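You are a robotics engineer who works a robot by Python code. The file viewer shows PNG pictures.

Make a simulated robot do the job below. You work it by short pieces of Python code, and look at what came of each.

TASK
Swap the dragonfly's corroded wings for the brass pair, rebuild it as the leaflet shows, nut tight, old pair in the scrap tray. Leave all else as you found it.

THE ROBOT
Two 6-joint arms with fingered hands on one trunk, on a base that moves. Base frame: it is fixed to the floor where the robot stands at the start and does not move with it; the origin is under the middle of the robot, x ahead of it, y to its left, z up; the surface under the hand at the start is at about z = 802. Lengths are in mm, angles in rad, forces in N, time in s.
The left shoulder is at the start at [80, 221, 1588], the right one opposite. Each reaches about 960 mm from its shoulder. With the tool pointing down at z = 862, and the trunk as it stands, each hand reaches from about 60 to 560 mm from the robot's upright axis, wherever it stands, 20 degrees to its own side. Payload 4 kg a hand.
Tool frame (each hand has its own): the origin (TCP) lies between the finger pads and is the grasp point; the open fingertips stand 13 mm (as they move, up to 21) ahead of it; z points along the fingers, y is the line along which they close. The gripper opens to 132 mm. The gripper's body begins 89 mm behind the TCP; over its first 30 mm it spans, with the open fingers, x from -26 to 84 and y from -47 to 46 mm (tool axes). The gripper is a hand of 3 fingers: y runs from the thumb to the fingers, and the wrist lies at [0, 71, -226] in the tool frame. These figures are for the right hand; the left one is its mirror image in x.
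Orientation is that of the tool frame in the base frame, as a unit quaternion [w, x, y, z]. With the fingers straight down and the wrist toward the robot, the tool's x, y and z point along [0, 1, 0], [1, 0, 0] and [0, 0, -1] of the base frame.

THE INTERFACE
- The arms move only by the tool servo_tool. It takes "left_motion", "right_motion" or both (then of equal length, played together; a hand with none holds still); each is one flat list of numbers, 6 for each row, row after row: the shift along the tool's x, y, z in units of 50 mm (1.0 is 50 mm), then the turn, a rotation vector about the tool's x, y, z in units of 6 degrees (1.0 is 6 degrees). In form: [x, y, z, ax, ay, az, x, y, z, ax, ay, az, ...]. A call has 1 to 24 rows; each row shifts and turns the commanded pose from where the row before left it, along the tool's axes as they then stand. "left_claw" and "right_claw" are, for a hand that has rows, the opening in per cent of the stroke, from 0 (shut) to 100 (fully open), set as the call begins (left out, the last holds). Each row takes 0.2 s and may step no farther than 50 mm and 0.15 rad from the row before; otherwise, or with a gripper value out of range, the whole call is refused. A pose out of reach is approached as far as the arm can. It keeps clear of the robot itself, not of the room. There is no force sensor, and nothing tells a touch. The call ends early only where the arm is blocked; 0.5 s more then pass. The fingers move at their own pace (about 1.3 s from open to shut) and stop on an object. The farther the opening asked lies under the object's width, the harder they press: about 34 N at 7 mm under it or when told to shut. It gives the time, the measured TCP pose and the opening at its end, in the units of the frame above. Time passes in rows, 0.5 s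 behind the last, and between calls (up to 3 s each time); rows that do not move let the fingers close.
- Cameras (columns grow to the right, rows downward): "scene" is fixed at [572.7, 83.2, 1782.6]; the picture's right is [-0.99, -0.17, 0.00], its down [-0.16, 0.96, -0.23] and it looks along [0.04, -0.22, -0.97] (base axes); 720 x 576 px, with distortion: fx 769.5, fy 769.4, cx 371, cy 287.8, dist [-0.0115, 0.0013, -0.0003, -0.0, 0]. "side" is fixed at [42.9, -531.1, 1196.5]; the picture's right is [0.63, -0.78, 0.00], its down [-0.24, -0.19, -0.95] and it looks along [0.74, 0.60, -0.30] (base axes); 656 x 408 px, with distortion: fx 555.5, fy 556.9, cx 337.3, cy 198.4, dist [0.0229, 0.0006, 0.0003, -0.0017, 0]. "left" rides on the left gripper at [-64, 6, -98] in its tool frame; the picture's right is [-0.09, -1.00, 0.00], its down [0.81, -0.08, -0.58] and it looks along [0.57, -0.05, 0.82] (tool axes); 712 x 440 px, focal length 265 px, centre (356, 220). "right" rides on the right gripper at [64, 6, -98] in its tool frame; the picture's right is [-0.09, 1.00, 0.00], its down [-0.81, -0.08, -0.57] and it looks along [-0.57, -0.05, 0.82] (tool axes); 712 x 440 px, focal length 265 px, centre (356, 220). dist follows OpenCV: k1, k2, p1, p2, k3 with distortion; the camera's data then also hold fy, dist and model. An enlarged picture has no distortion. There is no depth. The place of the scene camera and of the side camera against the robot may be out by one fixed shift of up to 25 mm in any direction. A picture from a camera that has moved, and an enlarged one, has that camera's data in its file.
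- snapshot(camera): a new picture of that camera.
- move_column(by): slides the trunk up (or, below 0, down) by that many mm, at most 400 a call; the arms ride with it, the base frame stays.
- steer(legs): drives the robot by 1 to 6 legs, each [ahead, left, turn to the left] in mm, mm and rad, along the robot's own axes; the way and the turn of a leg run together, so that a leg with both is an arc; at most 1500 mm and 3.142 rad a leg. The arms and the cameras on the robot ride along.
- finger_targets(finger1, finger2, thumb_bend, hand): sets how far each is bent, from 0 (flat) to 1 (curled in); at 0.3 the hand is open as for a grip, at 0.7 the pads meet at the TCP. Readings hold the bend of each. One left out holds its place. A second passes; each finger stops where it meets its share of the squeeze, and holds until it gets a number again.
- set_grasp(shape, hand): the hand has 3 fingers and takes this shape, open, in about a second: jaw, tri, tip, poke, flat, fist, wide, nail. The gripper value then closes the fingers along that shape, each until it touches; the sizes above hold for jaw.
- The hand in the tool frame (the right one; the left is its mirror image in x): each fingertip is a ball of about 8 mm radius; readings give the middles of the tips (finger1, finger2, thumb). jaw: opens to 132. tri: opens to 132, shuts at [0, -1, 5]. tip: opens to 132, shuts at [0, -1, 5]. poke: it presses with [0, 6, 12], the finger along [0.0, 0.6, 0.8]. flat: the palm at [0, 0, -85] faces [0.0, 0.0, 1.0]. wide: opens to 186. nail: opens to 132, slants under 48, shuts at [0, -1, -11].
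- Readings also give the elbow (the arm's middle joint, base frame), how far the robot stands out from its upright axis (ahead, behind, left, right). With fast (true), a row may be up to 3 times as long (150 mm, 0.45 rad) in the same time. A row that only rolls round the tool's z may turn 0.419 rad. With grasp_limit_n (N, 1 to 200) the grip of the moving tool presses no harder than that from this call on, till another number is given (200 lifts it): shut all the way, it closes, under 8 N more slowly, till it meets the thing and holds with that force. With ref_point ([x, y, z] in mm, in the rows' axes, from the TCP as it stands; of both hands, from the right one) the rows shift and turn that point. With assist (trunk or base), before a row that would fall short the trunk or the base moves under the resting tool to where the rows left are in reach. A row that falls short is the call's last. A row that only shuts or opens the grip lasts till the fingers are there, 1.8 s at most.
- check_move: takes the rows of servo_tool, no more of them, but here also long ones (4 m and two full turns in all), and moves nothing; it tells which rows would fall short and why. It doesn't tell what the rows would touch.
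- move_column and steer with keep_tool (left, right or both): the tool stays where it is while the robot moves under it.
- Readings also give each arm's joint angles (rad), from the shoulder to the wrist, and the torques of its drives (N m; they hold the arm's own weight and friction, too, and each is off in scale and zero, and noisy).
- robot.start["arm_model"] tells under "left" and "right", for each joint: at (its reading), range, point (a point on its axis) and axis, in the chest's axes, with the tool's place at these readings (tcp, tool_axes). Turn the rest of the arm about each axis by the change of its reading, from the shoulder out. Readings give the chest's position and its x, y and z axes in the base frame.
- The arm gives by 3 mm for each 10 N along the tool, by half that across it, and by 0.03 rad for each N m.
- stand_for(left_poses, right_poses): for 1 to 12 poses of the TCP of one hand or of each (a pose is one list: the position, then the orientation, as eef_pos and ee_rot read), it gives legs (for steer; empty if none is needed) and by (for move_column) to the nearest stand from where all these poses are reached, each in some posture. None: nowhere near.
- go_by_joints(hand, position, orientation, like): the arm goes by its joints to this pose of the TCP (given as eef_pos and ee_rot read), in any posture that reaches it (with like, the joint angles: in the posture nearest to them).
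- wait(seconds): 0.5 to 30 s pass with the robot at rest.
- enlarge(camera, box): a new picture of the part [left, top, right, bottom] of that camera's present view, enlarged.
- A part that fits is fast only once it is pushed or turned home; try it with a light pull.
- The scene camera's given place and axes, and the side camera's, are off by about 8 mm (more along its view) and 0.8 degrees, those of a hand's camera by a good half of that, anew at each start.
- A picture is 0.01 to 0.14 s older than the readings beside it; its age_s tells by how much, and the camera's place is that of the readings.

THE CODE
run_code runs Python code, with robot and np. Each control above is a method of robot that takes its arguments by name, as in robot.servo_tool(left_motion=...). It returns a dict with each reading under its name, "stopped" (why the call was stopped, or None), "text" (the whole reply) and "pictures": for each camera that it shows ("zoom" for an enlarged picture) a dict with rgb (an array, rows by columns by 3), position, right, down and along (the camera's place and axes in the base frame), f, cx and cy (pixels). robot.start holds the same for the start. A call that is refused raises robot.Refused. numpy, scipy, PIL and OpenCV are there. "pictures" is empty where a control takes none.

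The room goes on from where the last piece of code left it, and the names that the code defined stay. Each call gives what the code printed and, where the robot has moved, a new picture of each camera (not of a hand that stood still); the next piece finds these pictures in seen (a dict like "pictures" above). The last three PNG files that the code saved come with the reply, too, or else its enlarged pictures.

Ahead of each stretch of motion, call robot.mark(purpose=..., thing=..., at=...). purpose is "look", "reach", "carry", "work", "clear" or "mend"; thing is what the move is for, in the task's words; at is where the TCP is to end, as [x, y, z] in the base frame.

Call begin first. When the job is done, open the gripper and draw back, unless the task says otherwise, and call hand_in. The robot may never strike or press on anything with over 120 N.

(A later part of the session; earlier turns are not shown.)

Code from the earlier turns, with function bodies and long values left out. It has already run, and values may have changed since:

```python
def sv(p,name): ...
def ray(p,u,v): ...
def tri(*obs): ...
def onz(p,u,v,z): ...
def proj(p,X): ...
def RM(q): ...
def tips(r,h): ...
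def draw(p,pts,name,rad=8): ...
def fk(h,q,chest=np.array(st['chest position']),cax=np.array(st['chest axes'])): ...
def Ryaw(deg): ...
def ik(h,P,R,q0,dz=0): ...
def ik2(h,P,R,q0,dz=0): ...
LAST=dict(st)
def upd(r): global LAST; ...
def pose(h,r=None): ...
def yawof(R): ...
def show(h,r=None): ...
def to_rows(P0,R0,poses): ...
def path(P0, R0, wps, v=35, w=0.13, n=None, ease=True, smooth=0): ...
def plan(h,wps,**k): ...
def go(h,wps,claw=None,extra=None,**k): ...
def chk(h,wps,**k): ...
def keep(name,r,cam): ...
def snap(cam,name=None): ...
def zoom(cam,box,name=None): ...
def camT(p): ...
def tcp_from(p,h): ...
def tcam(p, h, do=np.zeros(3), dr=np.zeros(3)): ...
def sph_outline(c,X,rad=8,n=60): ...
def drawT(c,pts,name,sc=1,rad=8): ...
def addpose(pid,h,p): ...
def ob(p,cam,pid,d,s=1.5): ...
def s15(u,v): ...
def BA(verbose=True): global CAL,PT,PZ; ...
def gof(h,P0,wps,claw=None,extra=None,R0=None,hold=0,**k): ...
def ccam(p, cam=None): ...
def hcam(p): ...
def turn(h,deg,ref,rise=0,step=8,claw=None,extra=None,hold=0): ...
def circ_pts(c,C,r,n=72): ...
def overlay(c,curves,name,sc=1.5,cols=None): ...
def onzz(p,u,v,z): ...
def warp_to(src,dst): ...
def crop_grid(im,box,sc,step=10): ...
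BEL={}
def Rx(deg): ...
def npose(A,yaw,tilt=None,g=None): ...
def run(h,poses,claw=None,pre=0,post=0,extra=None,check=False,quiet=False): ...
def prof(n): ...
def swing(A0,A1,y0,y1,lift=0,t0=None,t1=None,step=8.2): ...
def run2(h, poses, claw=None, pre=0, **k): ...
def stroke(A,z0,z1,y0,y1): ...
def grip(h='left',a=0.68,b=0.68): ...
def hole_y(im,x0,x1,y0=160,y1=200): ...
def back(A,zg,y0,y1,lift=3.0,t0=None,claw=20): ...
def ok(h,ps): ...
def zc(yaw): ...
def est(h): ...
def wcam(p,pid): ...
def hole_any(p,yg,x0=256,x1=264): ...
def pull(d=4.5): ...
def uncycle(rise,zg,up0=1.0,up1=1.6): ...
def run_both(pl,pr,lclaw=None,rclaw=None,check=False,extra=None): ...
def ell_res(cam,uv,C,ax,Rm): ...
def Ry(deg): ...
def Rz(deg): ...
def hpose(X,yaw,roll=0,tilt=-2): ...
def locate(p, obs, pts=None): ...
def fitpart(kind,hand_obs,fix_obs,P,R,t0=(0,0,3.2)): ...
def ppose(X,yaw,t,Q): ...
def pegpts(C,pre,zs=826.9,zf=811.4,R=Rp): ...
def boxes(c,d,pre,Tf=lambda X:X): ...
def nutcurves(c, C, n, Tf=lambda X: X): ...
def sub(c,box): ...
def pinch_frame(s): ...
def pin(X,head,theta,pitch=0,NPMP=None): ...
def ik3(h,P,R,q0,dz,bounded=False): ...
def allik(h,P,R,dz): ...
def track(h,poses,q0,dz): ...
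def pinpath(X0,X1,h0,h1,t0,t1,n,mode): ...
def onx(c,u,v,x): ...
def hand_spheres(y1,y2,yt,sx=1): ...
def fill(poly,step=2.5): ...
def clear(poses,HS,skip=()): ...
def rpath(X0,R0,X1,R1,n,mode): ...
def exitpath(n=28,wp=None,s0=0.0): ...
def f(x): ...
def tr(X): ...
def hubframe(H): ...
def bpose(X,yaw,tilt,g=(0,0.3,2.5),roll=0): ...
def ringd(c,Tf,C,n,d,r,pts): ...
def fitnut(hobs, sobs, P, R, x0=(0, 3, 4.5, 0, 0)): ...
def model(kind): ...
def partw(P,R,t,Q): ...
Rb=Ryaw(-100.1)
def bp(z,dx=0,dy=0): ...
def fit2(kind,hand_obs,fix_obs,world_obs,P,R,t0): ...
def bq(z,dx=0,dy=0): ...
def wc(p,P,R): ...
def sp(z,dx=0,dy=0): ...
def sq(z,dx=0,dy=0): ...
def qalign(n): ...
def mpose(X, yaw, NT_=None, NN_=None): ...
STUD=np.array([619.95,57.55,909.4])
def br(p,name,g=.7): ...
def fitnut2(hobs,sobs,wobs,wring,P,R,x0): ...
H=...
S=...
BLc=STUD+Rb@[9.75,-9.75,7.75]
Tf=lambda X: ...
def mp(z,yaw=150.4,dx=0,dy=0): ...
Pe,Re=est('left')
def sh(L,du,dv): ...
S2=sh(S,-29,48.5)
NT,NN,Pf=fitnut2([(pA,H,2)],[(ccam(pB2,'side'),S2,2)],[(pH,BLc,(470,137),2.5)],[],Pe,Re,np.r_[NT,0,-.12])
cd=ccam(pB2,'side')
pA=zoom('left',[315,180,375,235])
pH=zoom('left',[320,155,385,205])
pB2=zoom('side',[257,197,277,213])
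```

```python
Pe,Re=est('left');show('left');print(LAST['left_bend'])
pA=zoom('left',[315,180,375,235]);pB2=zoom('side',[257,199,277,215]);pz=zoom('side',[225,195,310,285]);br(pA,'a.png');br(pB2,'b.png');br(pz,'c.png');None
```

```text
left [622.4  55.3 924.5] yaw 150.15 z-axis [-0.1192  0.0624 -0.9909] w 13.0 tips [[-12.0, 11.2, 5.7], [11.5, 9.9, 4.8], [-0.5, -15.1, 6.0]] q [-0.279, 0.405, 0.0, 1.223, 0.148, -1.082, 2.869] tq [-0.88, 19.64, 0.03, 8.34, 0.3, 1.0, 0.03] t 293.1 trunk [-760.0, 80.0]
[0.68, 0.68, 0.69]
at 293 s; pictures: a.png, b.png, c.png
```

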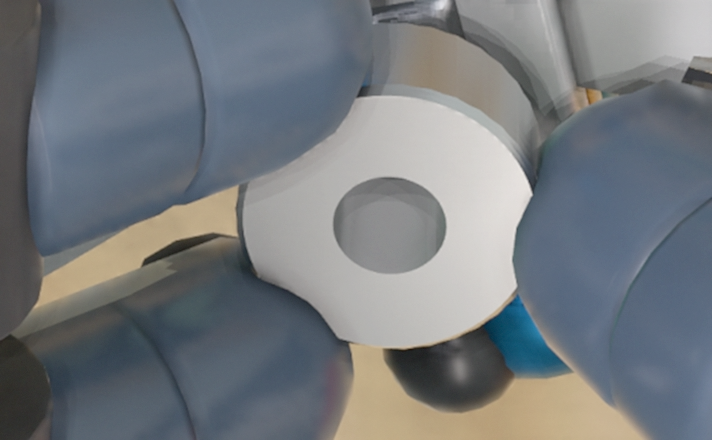

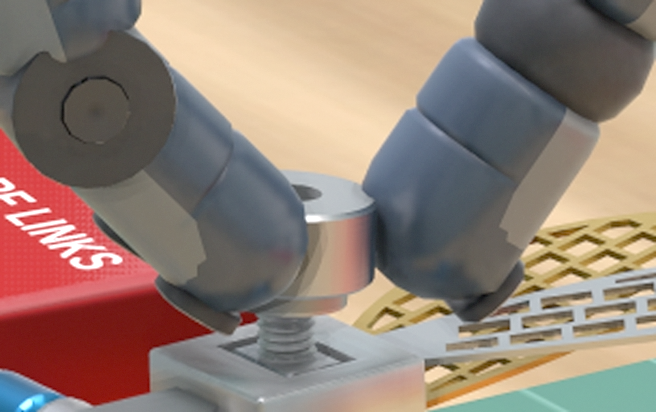

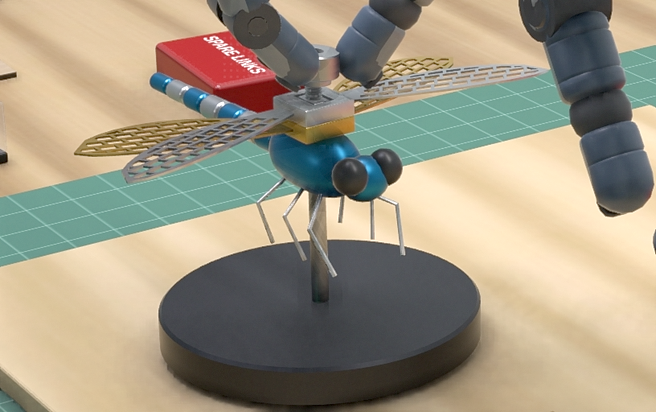

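```python
H=[(0,8.35,[(360,96),(390,96),(430,103),(470,121),(505,151),(528,185),(360,346),(400,349),(445,342),(490,320),(244,220),(246,190)]),(0,3.25,[(333,225),(390,273),(446,228),(387,177)]),(8.3,9,[(378,23),(405,24),(440,31),(480,52),(515,85),(537,125)]),(.7,9,[(375,84),(415,86),(455,99),(495,125),(522,158),(237,210)])]
S=[(8.3,9,[(305,297),(330,295),(355,289),(370,279)]),(11,6.6,[(270,311),(295,314),(325,312),(343,307)]),(0,8.35,[(310,216),(335,214),(360,208),(290,172),(315,172),(345,178)]),(4,9,[(375,240)]),(0,3.25,[(300,185),(321,192),(303,200)])]
cd=ccam(pB2,'side')
NT2,NN2,Pf=fitnut2([(pA,H,2)],[(cd,S,2)],[(pH,BLc+[0.5,-0.5,0],(476,140),3.5)],[],Pe,Re,np.r_[NT,0,0])
overlay(dict(cd,rgb=br(pB2,'b.png')),nutcurves(cd,NT2+11*NN2,NN2,lambda X:Pf+Re@X)+[[proj(cd,STUD+Rb@[a*9.75,b*9.75,7.75]) for a,b in((1,1),(1,-1),(-1,-1),(-1,1),(1,1))]],'b.png')
for t in LAST['left_fingertips']: d=np.array(t)-NT2;print('depth',(d@NN2).round(1),'r',np.linalg.norm(d-(d@NN2)*NN2).round(1))
```

```text
top [-0.68  1.27  3.41] tilt deg [ 2.  -1.8] dP [-0.1   0.17 -1.79] rms 1.02 [ 0.3 -0.  -0.3 -0.3  0.2  0.9  0.2 -0.1  0.2 -2.2]
world top [621.37  57.01 918.65] collar [620.17  57.19 907.72] axis [-0.109  0.016 -0.994]
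depth 1.6 r 15.1
depth 1.5 r 14.9
depth 3.1 r 16.3
at 293 s; pictures: b.png
```

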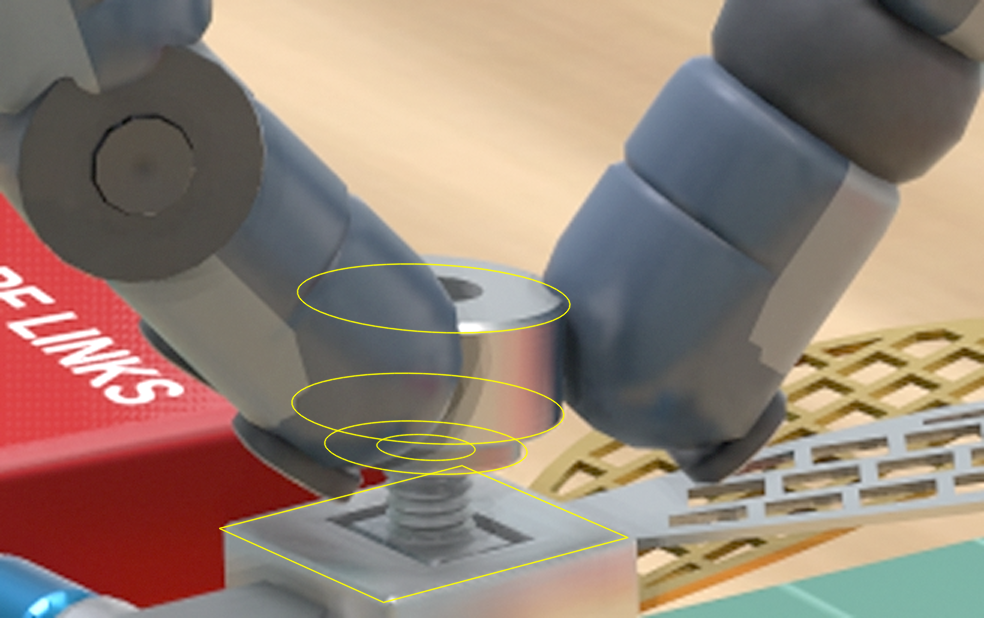

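```python
NT,NN=NT2,NN2
BEL['left']=(Pf,Re)
tg=mp(907.6,150.2,-0.3,0.15);print(tg[0],Pf,tg[1][:,2])
Q,info=track('left',[tg,tg],LAST['left_joint angles'],-80);print(Q[-1].round(2))
robot.mark(purpose='work',thing='nut',at=tg[0].tolist())
r=run('left',path(Pf,Re,[tg],n=4));print(LAST['left_bend'])
pA=zoom('left',[315,180,375,235]);pH=zoom('left',[320,155,385,205]);pB2=zoom('side',[257,199,277,215]);br(pH,'a.png');br(pB2,'b.png');br(pA,'c.png');None
```

```text
[620.44923538  56.31911869 921.94280665] [622.52705959  55.58328243 921.86726776] [-0.01033353  0.04671735 -0.9988547 ]
[-0.28  0.33  0.    1.3   0.14 -0.98  2.85]
left [622.1  53.8 922.1] yaw 150.45 z-axis [-0.0113  0.0512 -0.9986] w 14.3 tips [[-11.1, 12.5, 7.5], [11.2, 8.5, 3.8], [-0.3, -14.4, 5.3]] q [-0.288, 0.326, 0.0, 1.326, 0.131, -0.998, 2.864] tq [0.85, 17.48, 0.14, 8.33, -0.18, 0.73, -0.17] t 294.7 trunk [-760.0, 80.0]
   belief [620.4  56.3 921.9] err [ 1.7 -2.5  0.2]
[0.67, 0.69, 0.68]
at 295 s; pictures: scene, left, side, a.png, b.png, c.png
```

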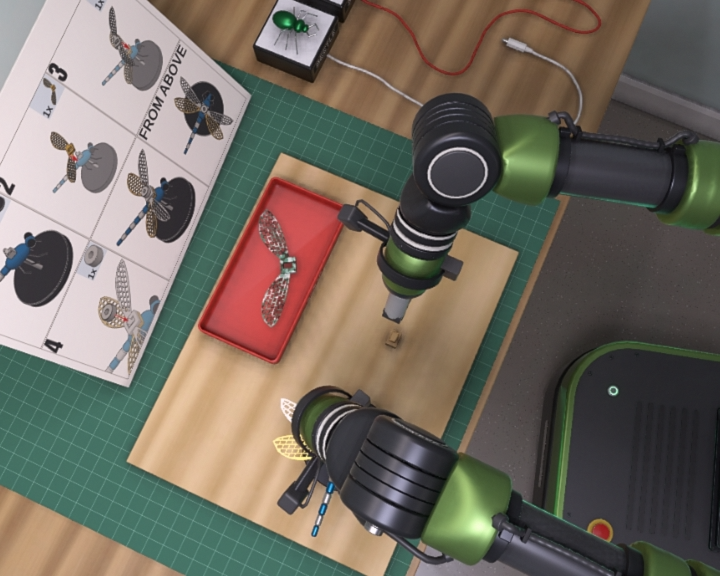

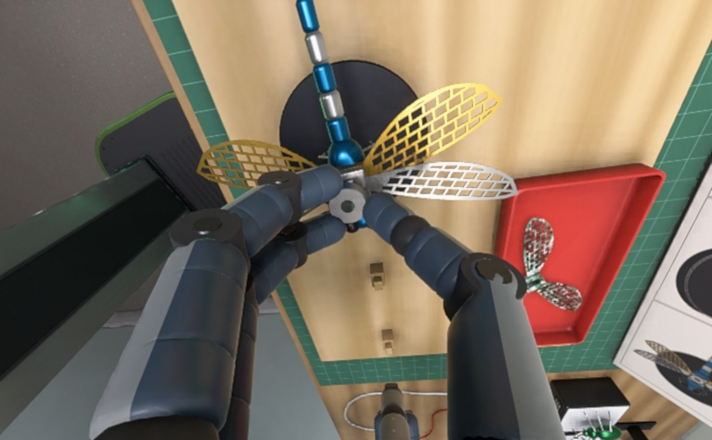

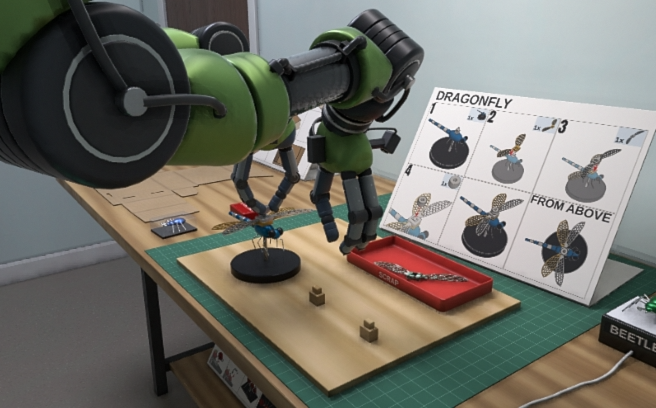

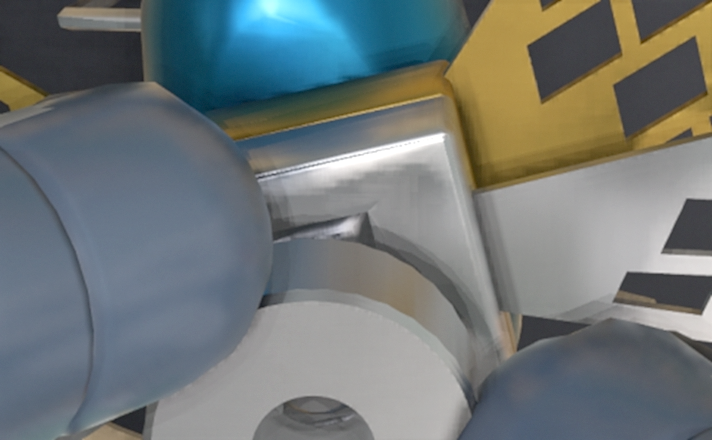

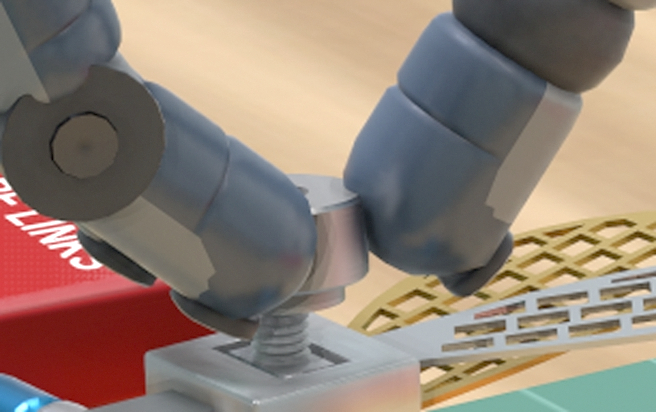

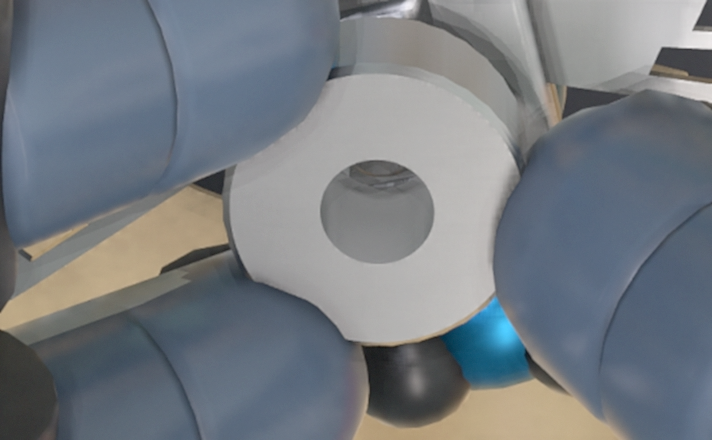

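```python
Pe,Re=est('left')
H=[(0,8.35,[(335,78),(370,73),(410,78),(450,94),(490,124),(515,165),(360,343),(400,345),(440,335),(480,310),(231,220),(233,185)]),(0,3.25,[(320,211),(378,264),(434,213),(376,160)]),(8.3,9,[(345,19),(375,16),(420,22),(460,41),(500,77),(520,115)]),(.7,9,[(340,67),(380,65),(425,72),(470,96),(505,130),(224,205)])]
S=[(8.3,9,[(312,293),(335,287),(355,279),(367,266)]),(11,6.6,[(285,311),(310,309),(330,304),(343,298)]),(0,8.35,[(315,209),(335,205),(352,199),(295,175),(315,175),(340,178)]),(4,9,[(366,235)])]
cd=ccam(pB2,'side')
NT2,NN2,Pf=fitnut2([(pA,H,2)],[(cd,S,2)],[(pH,BLc,(444,134),2.5)],[],Pe,Re,np.r_[NT,0,0])
overlay(dict(cd,rgb=br(pB2,'b.png')),nutcurves(cd,NT2+11*NN2,NN2,lambda X:Pf+Re@X)+[[proj(cd,STUD+Rb@[a*9.75,b*9.75,7.75]) for a,b in((1,1),(1,-1),(-1,-1),(-1,1),(1,1))]],'b.png')
c=hcam(pA);Tf=lambda X:Re.T@(X-Pf);t=np.linspace(0,6.3,50)
overlay(dict(c,rgb=br(pA,'a.png')),nutcurves(c,NT2+11*NN2,NN2)+[[proj(c,Tf(STUD+[2*np.cos(x),2*np.sin(x),0])) for x in t]],'a.png')
for t in LAST['left_fingertips']: d=np.array(t)-NT2;print('depth',(d@NN2).round(1),'r',np.linalg.norm(d-(d@NN2)*NN2).round(1))
print(Pe,Pf)
```

```text
top [-2.01  2.    2.6 ] tilt deg [7.9 0.4] dP [-0.55  0.94 -1.47] rms 1.15 [ 0.5 -0.5 -0.   0.2  0.6  0.2  0.  -0.7  1.2 -1.8]
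world top [620.77  58.1  918.6 ] collar [619.83  57.38 907.66] axis [-0.086 -0.065 -0.994]
depth 3.7 r 14.3
depth 3.1 r 14.5
depth 2.8 r 16.5
[622.0969101   54.28647812 922.51514726] [621.5469608   55.2278151  921.04329897]
at 295 s; pictures: b.png, a.png
```

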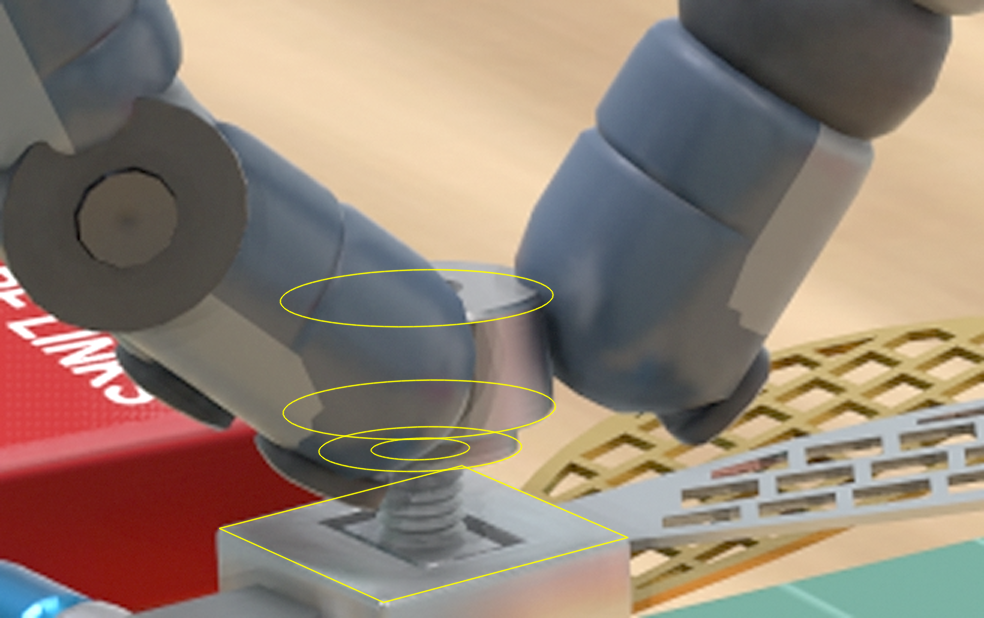

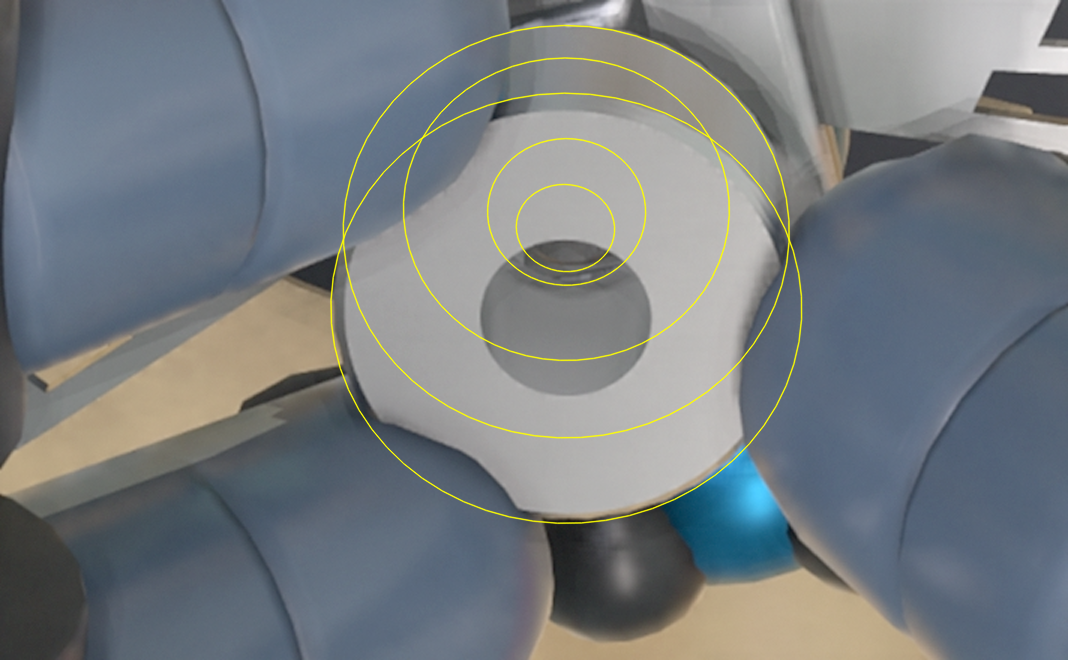

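```python
robot.mark(purpose='work',thing='nut',at=BEL['left'][0].tolist())
r=run('left',[BEL['left']],claw=20);print(LAST['left_bend'])
pA=zoom('left',[315,180,375,235]);pH=zoom('left',[280,150,430,260]);pB2=zoom('side',[257,199,277,215]);br(pH,'a.png');br(pB2,'b.png');br(pA,'c.png');None
```

```text
left [622.5  54.2 922.6] yaw 150.45 z-axis [-0.0113  0.0512 -0.9986] w 19.7 tips [[-12.2, 19.6, 6.1], [12.1, 15.2, 4.6], [-0.1, -20.1, 4.7]] q [-0.288, 0.326, 0.0, 1.328, 0.131, -0.998, 2.864] tq [0.41, 17.18, 0.24, 8.14, 0.06, 0.42, -0.06] t 295.6 trunk [-760.0, 80.0]
   belief [620.4  56.3 921.9] err [ 2.1 -2.1  0.7]
[0.63, 0.65, 0.64]
at 296 s; pictures: scene, left, side, a.png, b.png, c.png
```

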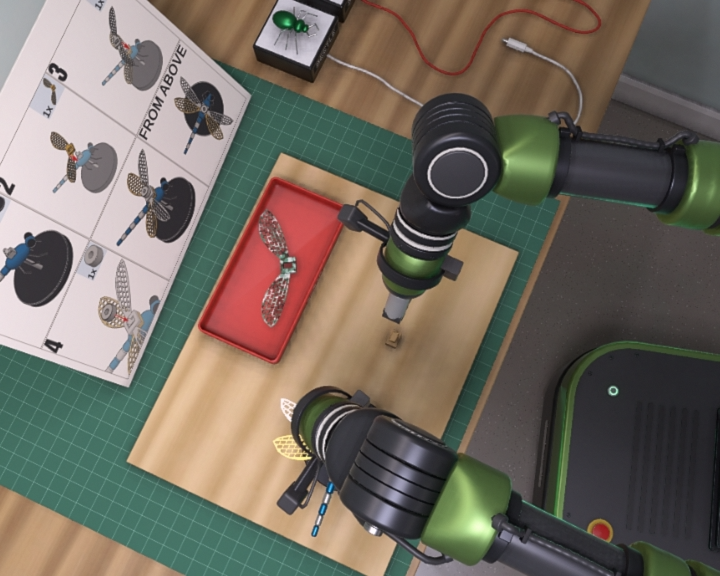

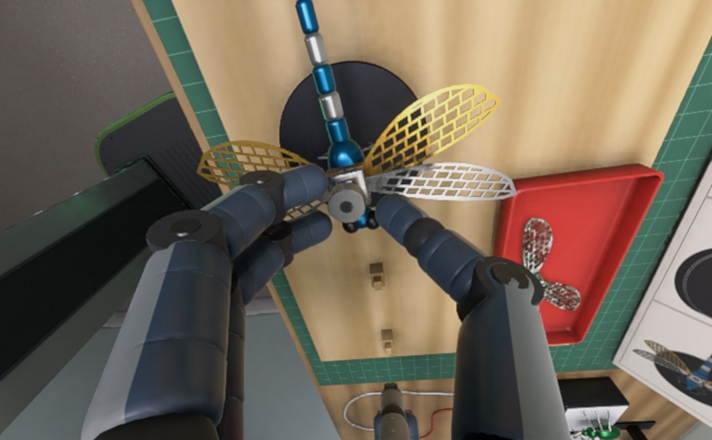

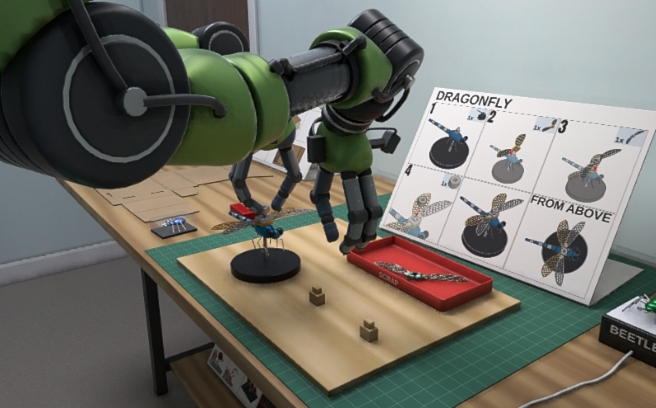

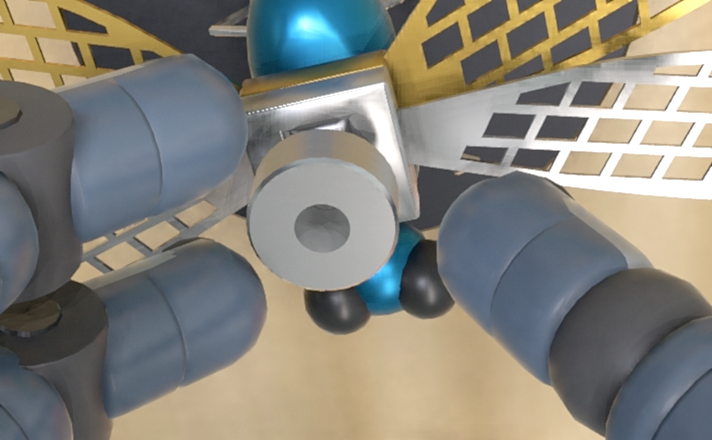

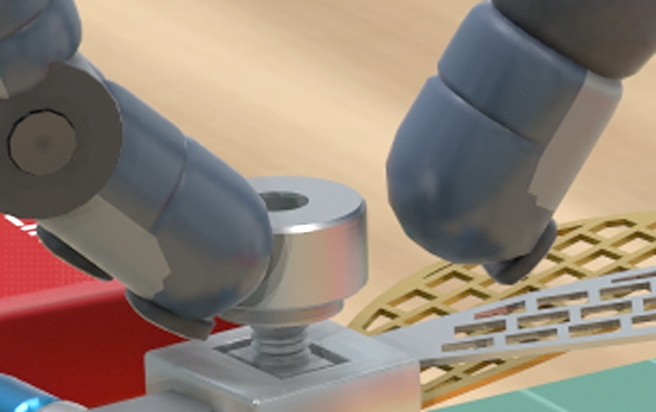

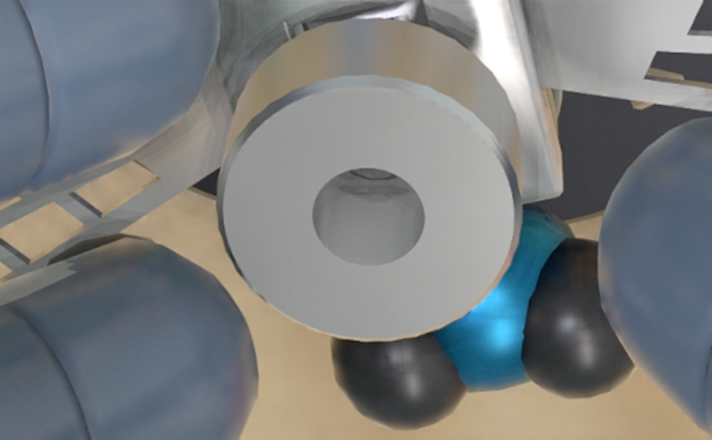

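```python
Pe,Re=est('left');show('left')
pA=zoom('left',[315,180,375,235]);pB2=zoom('side',[257,199,277,215]);br(pB2,'b.png');br(pA,'c.png')
H=[(0,8.35,[(290,102),(330,89),(370,86),(410,92),(450,110),(490,145),(510,185),(330,337),(370,340),(420,333),(470,305),(225,215),(240,155),(260,293)]),(0,3.25,[(313,216),(370,265),(425,217),(368,168)]),(8.3,9,[(280,46),(320,25),(370,17),(420,25),(460,44),(500,85),(245,90)]),(.7,9,[(300,88),(350,75),(400,78),(450,98),(495,138),(218,210),(522,215)])]
S=[(8.3,9,[(270,311),(300,309),(330,302),(355,292),(366,280)]),(11,6.6,[(250,324),(280,326),(310,323),(335,315)]),(0,8.35,[(275,229),(310,226),(345,217),(360,203),(260,178),(290,176),(325,180),(350,188)]),(4,9,[(367,245)]),(0,3.25,[(283,192),(309,201),(283,211)])]
cd=ccam(pB2,'side')
NT2,NN2,Pf=fitnut2([(pA,H,2)],[(cd,S,2)],[(pH,BLc,(384,84),1.5),(pH,STUD+Rb@[9.75,9.75,7.75],(417,216),2)],[],Pe,Re,np.r_[NT,0,0])
overlay(dict(cd,rgb=br(pB2,'b.png')),nutcurves(cd,NT2+11*NN2,NN2,lambda X:Pf+Re@X),'b.png')
print(Pe,Pf)
```

```text
left [622.5  54.2 922.6] yaw 150.45 z-axis [-0.0113  0.0512 -0.9986] w 19.7 tips [[-12.2, 19.6, 6.1], [12.1, 15.2, 4.6], [-0.1, -20.1, 4.7]] q [-0.288, 0.326, 0.0, 1.328, 0.131, -0.998, 2.864] tq [0.41, 17.18, 0.24, 8.14, 0.06, 0.42, -0.06] t 295.6 trunk [-760.0, 80.0]
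top [-0.45  2.41  4.66] tilt deg [ 3.  -1.4] dP [-0.39  1.17 -0.73] rms 0.89 [ 0.1 -0.1 -0.1  0.  -0.5  0.2  0.9 -0.5  1.5 -0.9]
world top [620.18  57.67 917.73] collar [620.    57.61 906.73] axis [-0.016 -0.006 -1.   ]
[622.4969101   54.68647812 923.01514726] [622.10486159  55.85418384 922.28681103]
at 296 s; pictures: c.png, b.png
```

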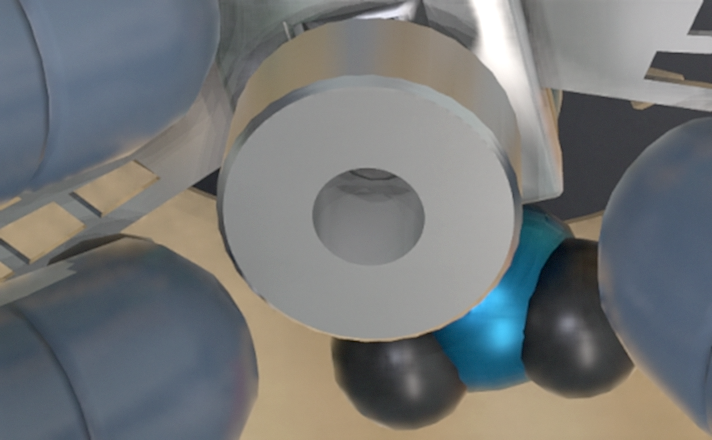

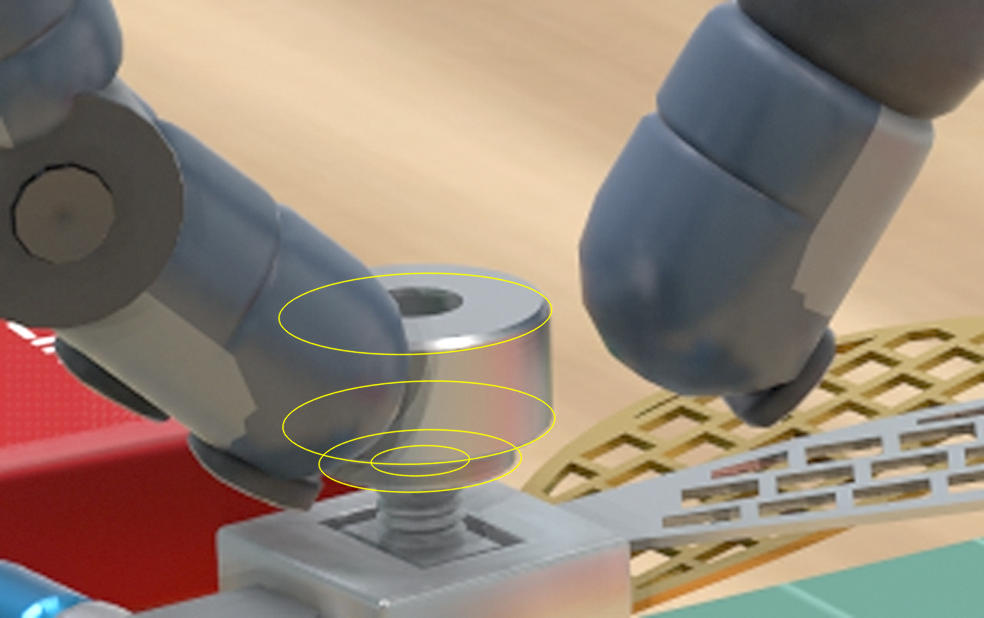

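```python
BEL['left']=(Pf,Re)
A=np.array([620.0,57.5])
tg=npose([A[0],A[1],914.6],150)
print(tg[0],Pf,tg[1][:,2],Re[:,2])
robot.mark(purpose='work',thing='nut',at=tg[0].tolist())
r=run('left',path(Pf,Re,[tg],n=3))
pH=zoom('left',[280,150,430,260]);pB2=zoom('side',[257,199,277,215]);br(pH,'a.png');br(pB2,'b.png');None
```

```text
[622.30192344  56.17098388 918.74546314] [622.10486159  55.85418384 922.28681103] [-0.05286959  0.03052427 -0.9981348 ] [-0.0113238   0.05123806 -0.99862227]
left [622.2  54.4 920.4] yaw 149.90 z-axis [-0.0499  0.0266 -0.9984] w 25.5 tips [[-12.0, 20.8, 5.6], [11.8, 20.6, 5.7], [0.2, -23.1, 3.9]] q [-0.271, 0.351, 0.0, 1.288, 0.18, -1.016, 2.843] tq [0.76, 17.67, 0.18, 7.71, 0.16, 0.33, -0.08] t 296.6 trunk [-760.0, 80.0]
   belief [622.3  56.2 918.7] err [-0.1 -1.8  1.7]
at 297 s; pictures: scene, left, side, a.png, b.png
```

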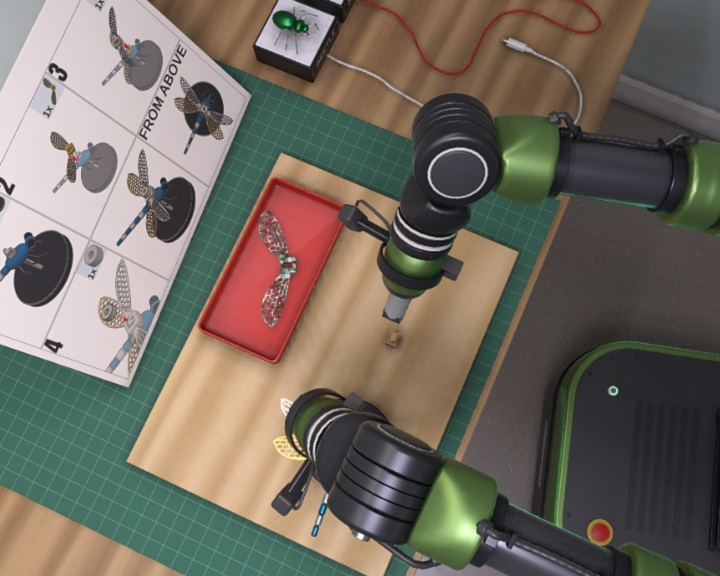

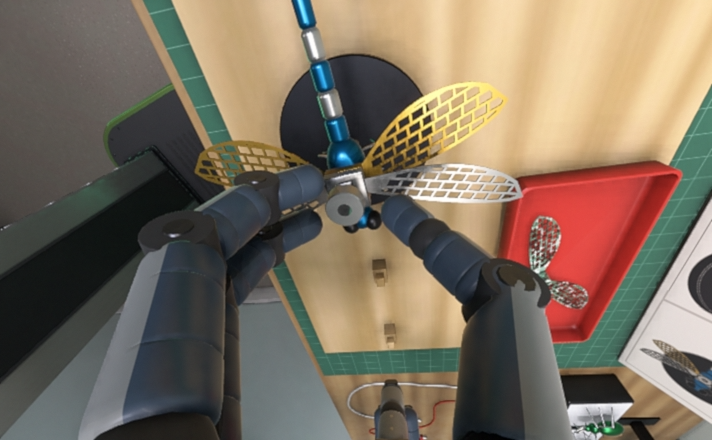

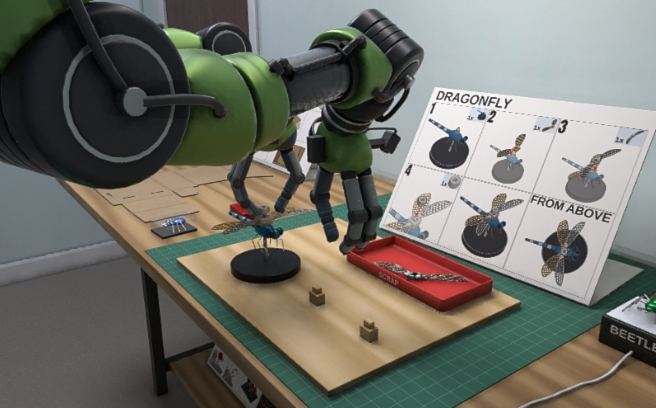

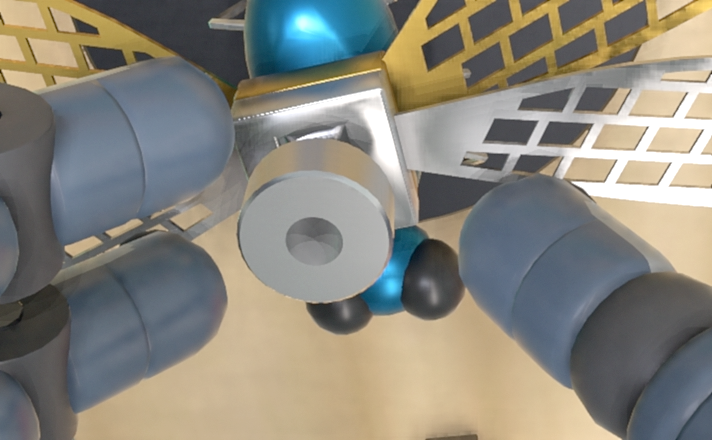

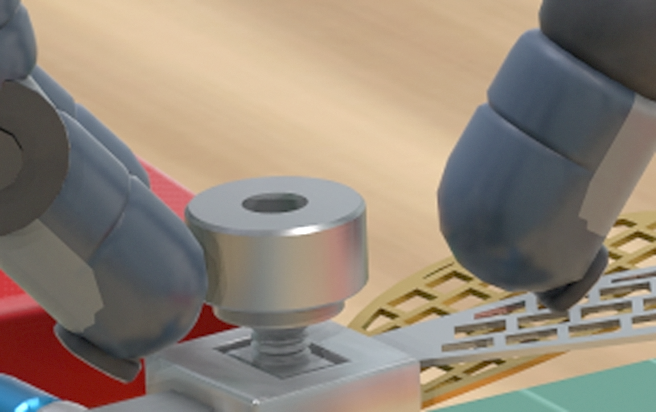

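```python
r=grip('left',0.68,0.68);print(LAST['left_bend'])
pH=zoom('left',[280,150,430,260]);pB2=zoom('side',[257,199,277,215]);br(pH,'a.png');br(pB2,'b.png');None
```

```text
left [622.3  54.3 919.1] yaw 149.90 z-axis [-0.0517  0.0256 -0.9983] w 13.0 tips [[-12.4, 12.1, 6.1], [12.0, 10.7, 4.9], [-0.1, -13.4, 4.7]] q [-0.271, 0.351, 0.0, 1.286, 0.18, -1.018, 2.843] tq [0.09, 18.13, 0.03, 8.01, 0.12, 0.85, 0.0] t 298.0 trunk [-760.0, 80.0]
[0.67, 0.68, 0.67]
at 298 s; pictures: scene, left, side, a.png, b.png
```

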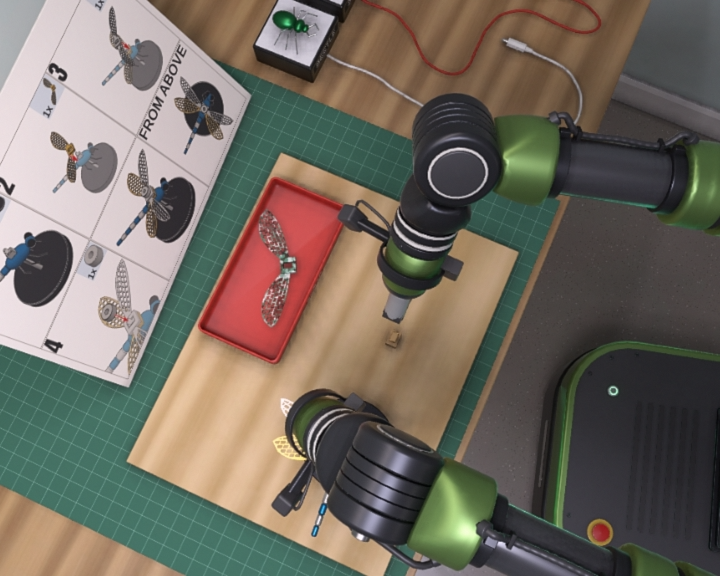

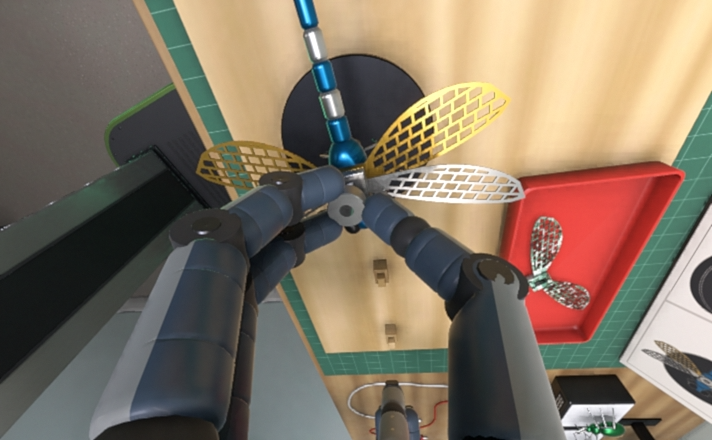

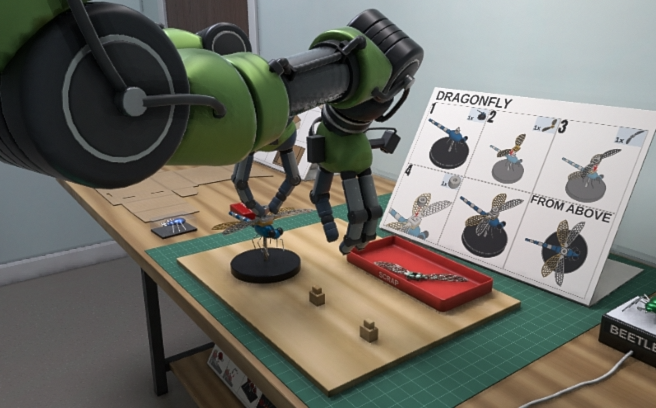

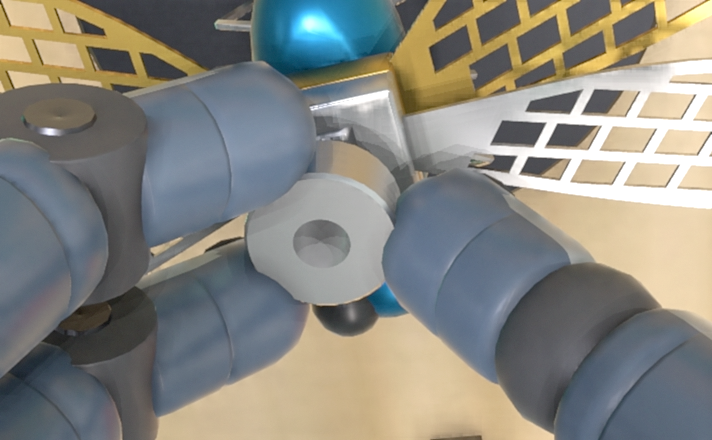

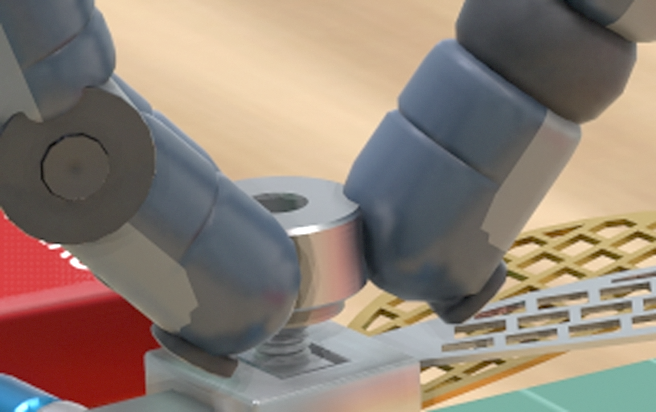

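```python
def look(tag=''):
    global pH,pB2
    pH=zoom('left',[280,150,430,260]);pB2=zoom('side',[257,199,277,215]);br(pH,'a'+tag+'.png');br(pB2,'b'+tag+'.png');print(LAST['left_bend'])
ZG=914.6
ps=stroke(A,ZG,ZG-0.9,150,-15)
robot.mark(purpose='work',thing='nut',at=ps[-1][0].tolist())
if ok('left',ps):
    r=run('left',ps);look()
```

```text
every row is in reach
left [617.5  56.6 919.6] yaw -15.19 z-axis [ 0.057  -0.0219 -0.9981] w 15.1 tips [[-11.5, 13.9, 4.9], [12.5, 11.0, 6.1], [0.6, -14.1, 4.3]] q [-0.291, 0.771, 0.0, 0.578, 0.021, -1.983, 0.024] tq [-2.58, 21.84, 0.19, 6.67, 0.95, -0.52, -0.47] t 303.0 trunk [-760.0, 80.0]
   belief [617.4  58.2 918.5] err [ 0.1 -1.6  1.1]
[0.66, 0.68, 0.68]
at 303 s; pictures: scene, left, side, a.png, b.png
```

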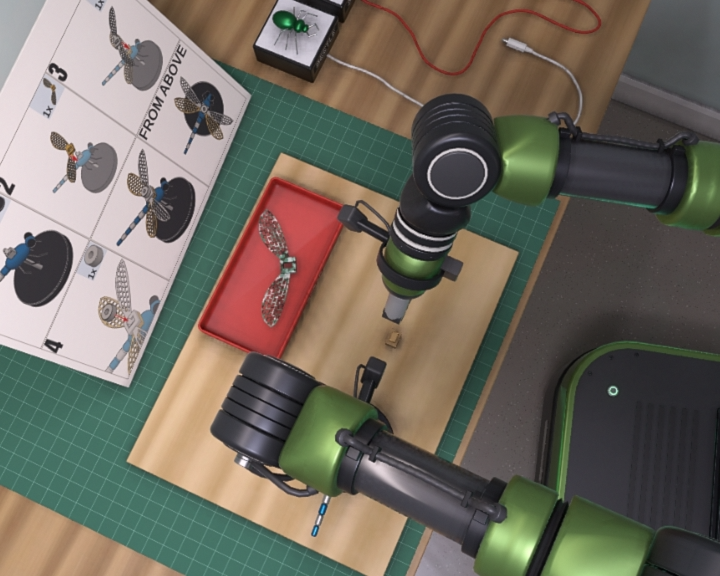

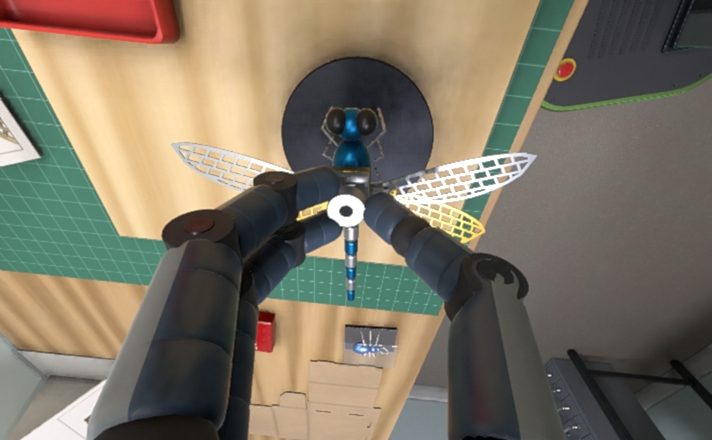

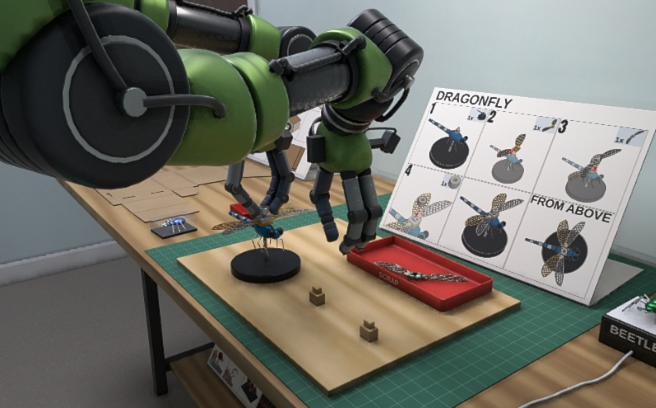

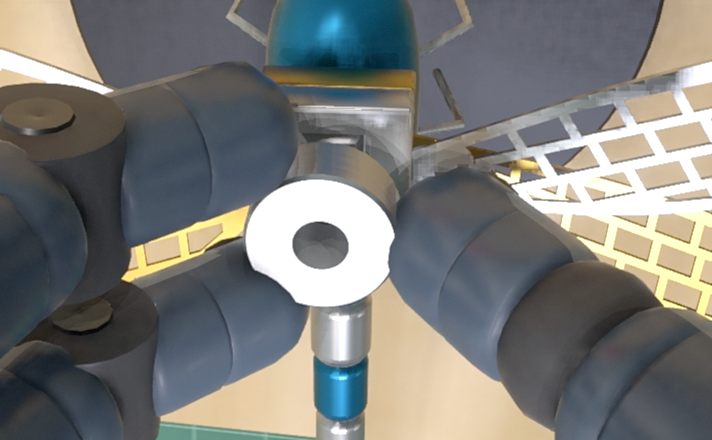

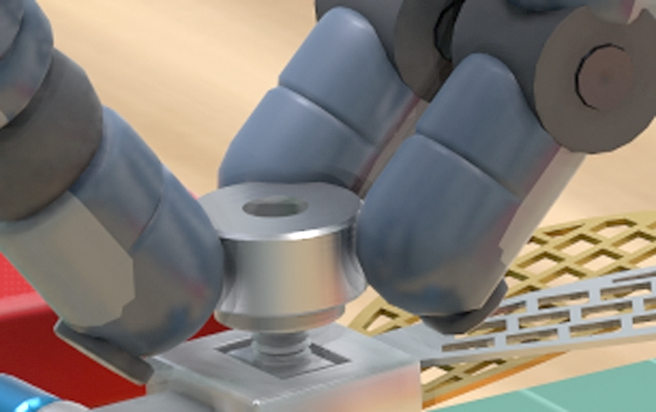

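```python
ps=stroke(A,ZG-0.9,ZG-1.3,-15,-180)
robot.mark(purpose='work',thing='nut',at=ps[-1][0].tolist())
if ok('left',ps):
    r=run('left',ps);look()
```

```text
every row is in reach
left [622.3  56.2 919.4] yaw 179.84 z-axis [-0.0579 -0.0013 -0.9983] w 15.2 tips [[-11.5, 13.9, 4.9], [11.5, 13.3, 5.9], [0.6, -14.1, 4.3]] q [-0.326, 0.354, 0.0, 1.278, -0.223, -1.026, -2.759] tq [-0.17, 16.95, -0.25, 7.62, -0.01, 0.5, 0.03] t 308.1 trunk [-760.0, 80.0]
   belief [622.7  57.5 917.4] err [-0.4 -1.3  2. ]
[0.67, 0.67, 0.67]
at 308 s; pictures: scene, left, side, a.png, b.png
```

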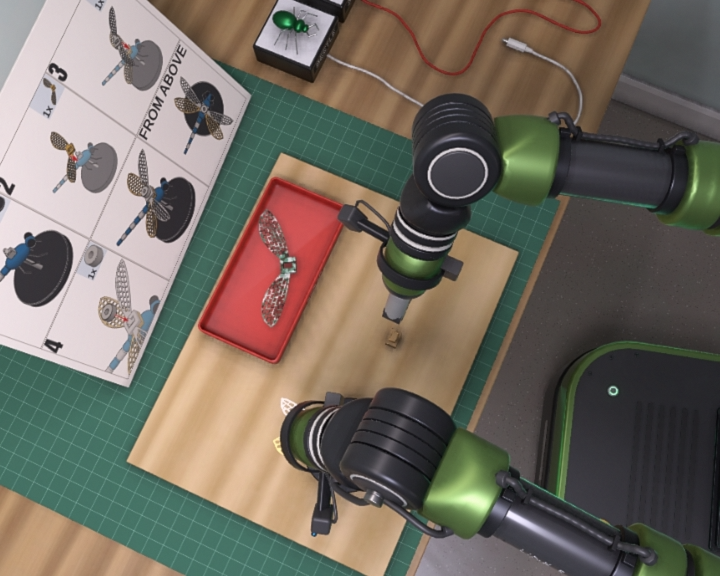

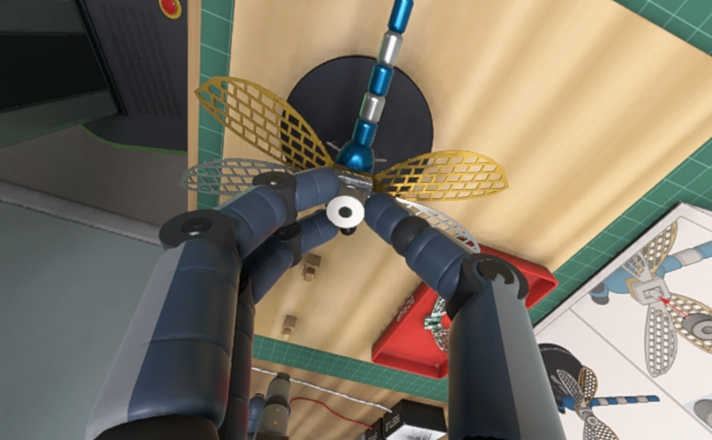

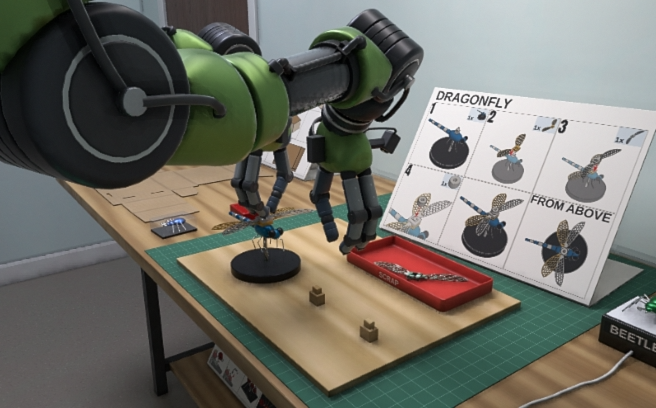

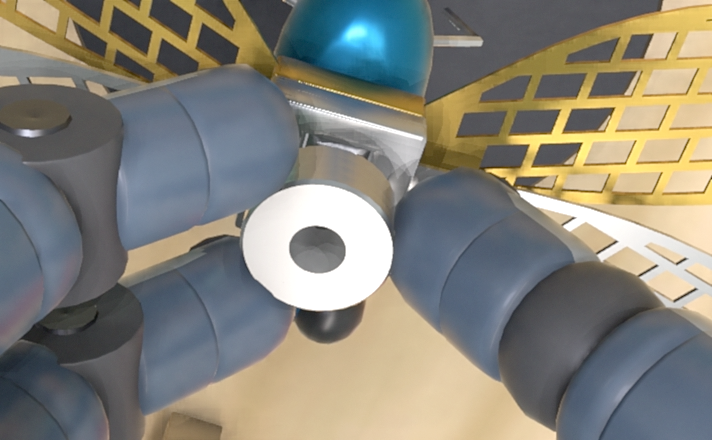

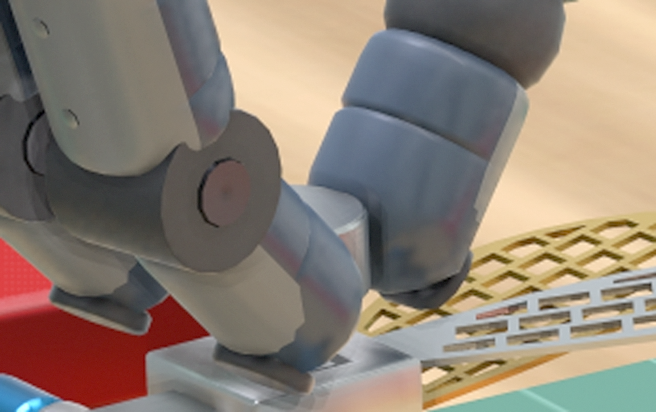

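```python
def rewind(zg,y0=-180,y1=150):
    ps=back(A,zg,y0,y1,lift=3.0)
    robot.mark(purpose='reach',thing='nut',at=ps[-1][0].tolist())
    return run2('left',ps,claw=20,pre=1)
ZG=913.6
r=rewind(ZG);look()
def holey(p):
    g=p['rgb'][185:275,262:288].astype(float).mean(2).mean(1);return g
```

```text
left [621.8  56.3 918.6] yaw 149.89 z-axis [-0.0524  0.0229 -0.9984] w 25.6 tips [[-11.8, 20.9, 4.8], [12.1, 20.8, 4.8], [0.1, -21.5, 5.0]] q [-0.269, 0.347, 0.0, 1.288, 0.185, -1.018, 2.838] tq [-0.04, 16.71, 0.3, 7.84, -0.02, 0.45, 0.03] t 318.4 trunk [-760.0, 80.0]
   belief [622.3  56.2 917.7] err [-0.5  0.1  0.9]
[0.62, 0.62, 0.62]
at 318 s; pictures: scene, left, side, a.png, b.png
```

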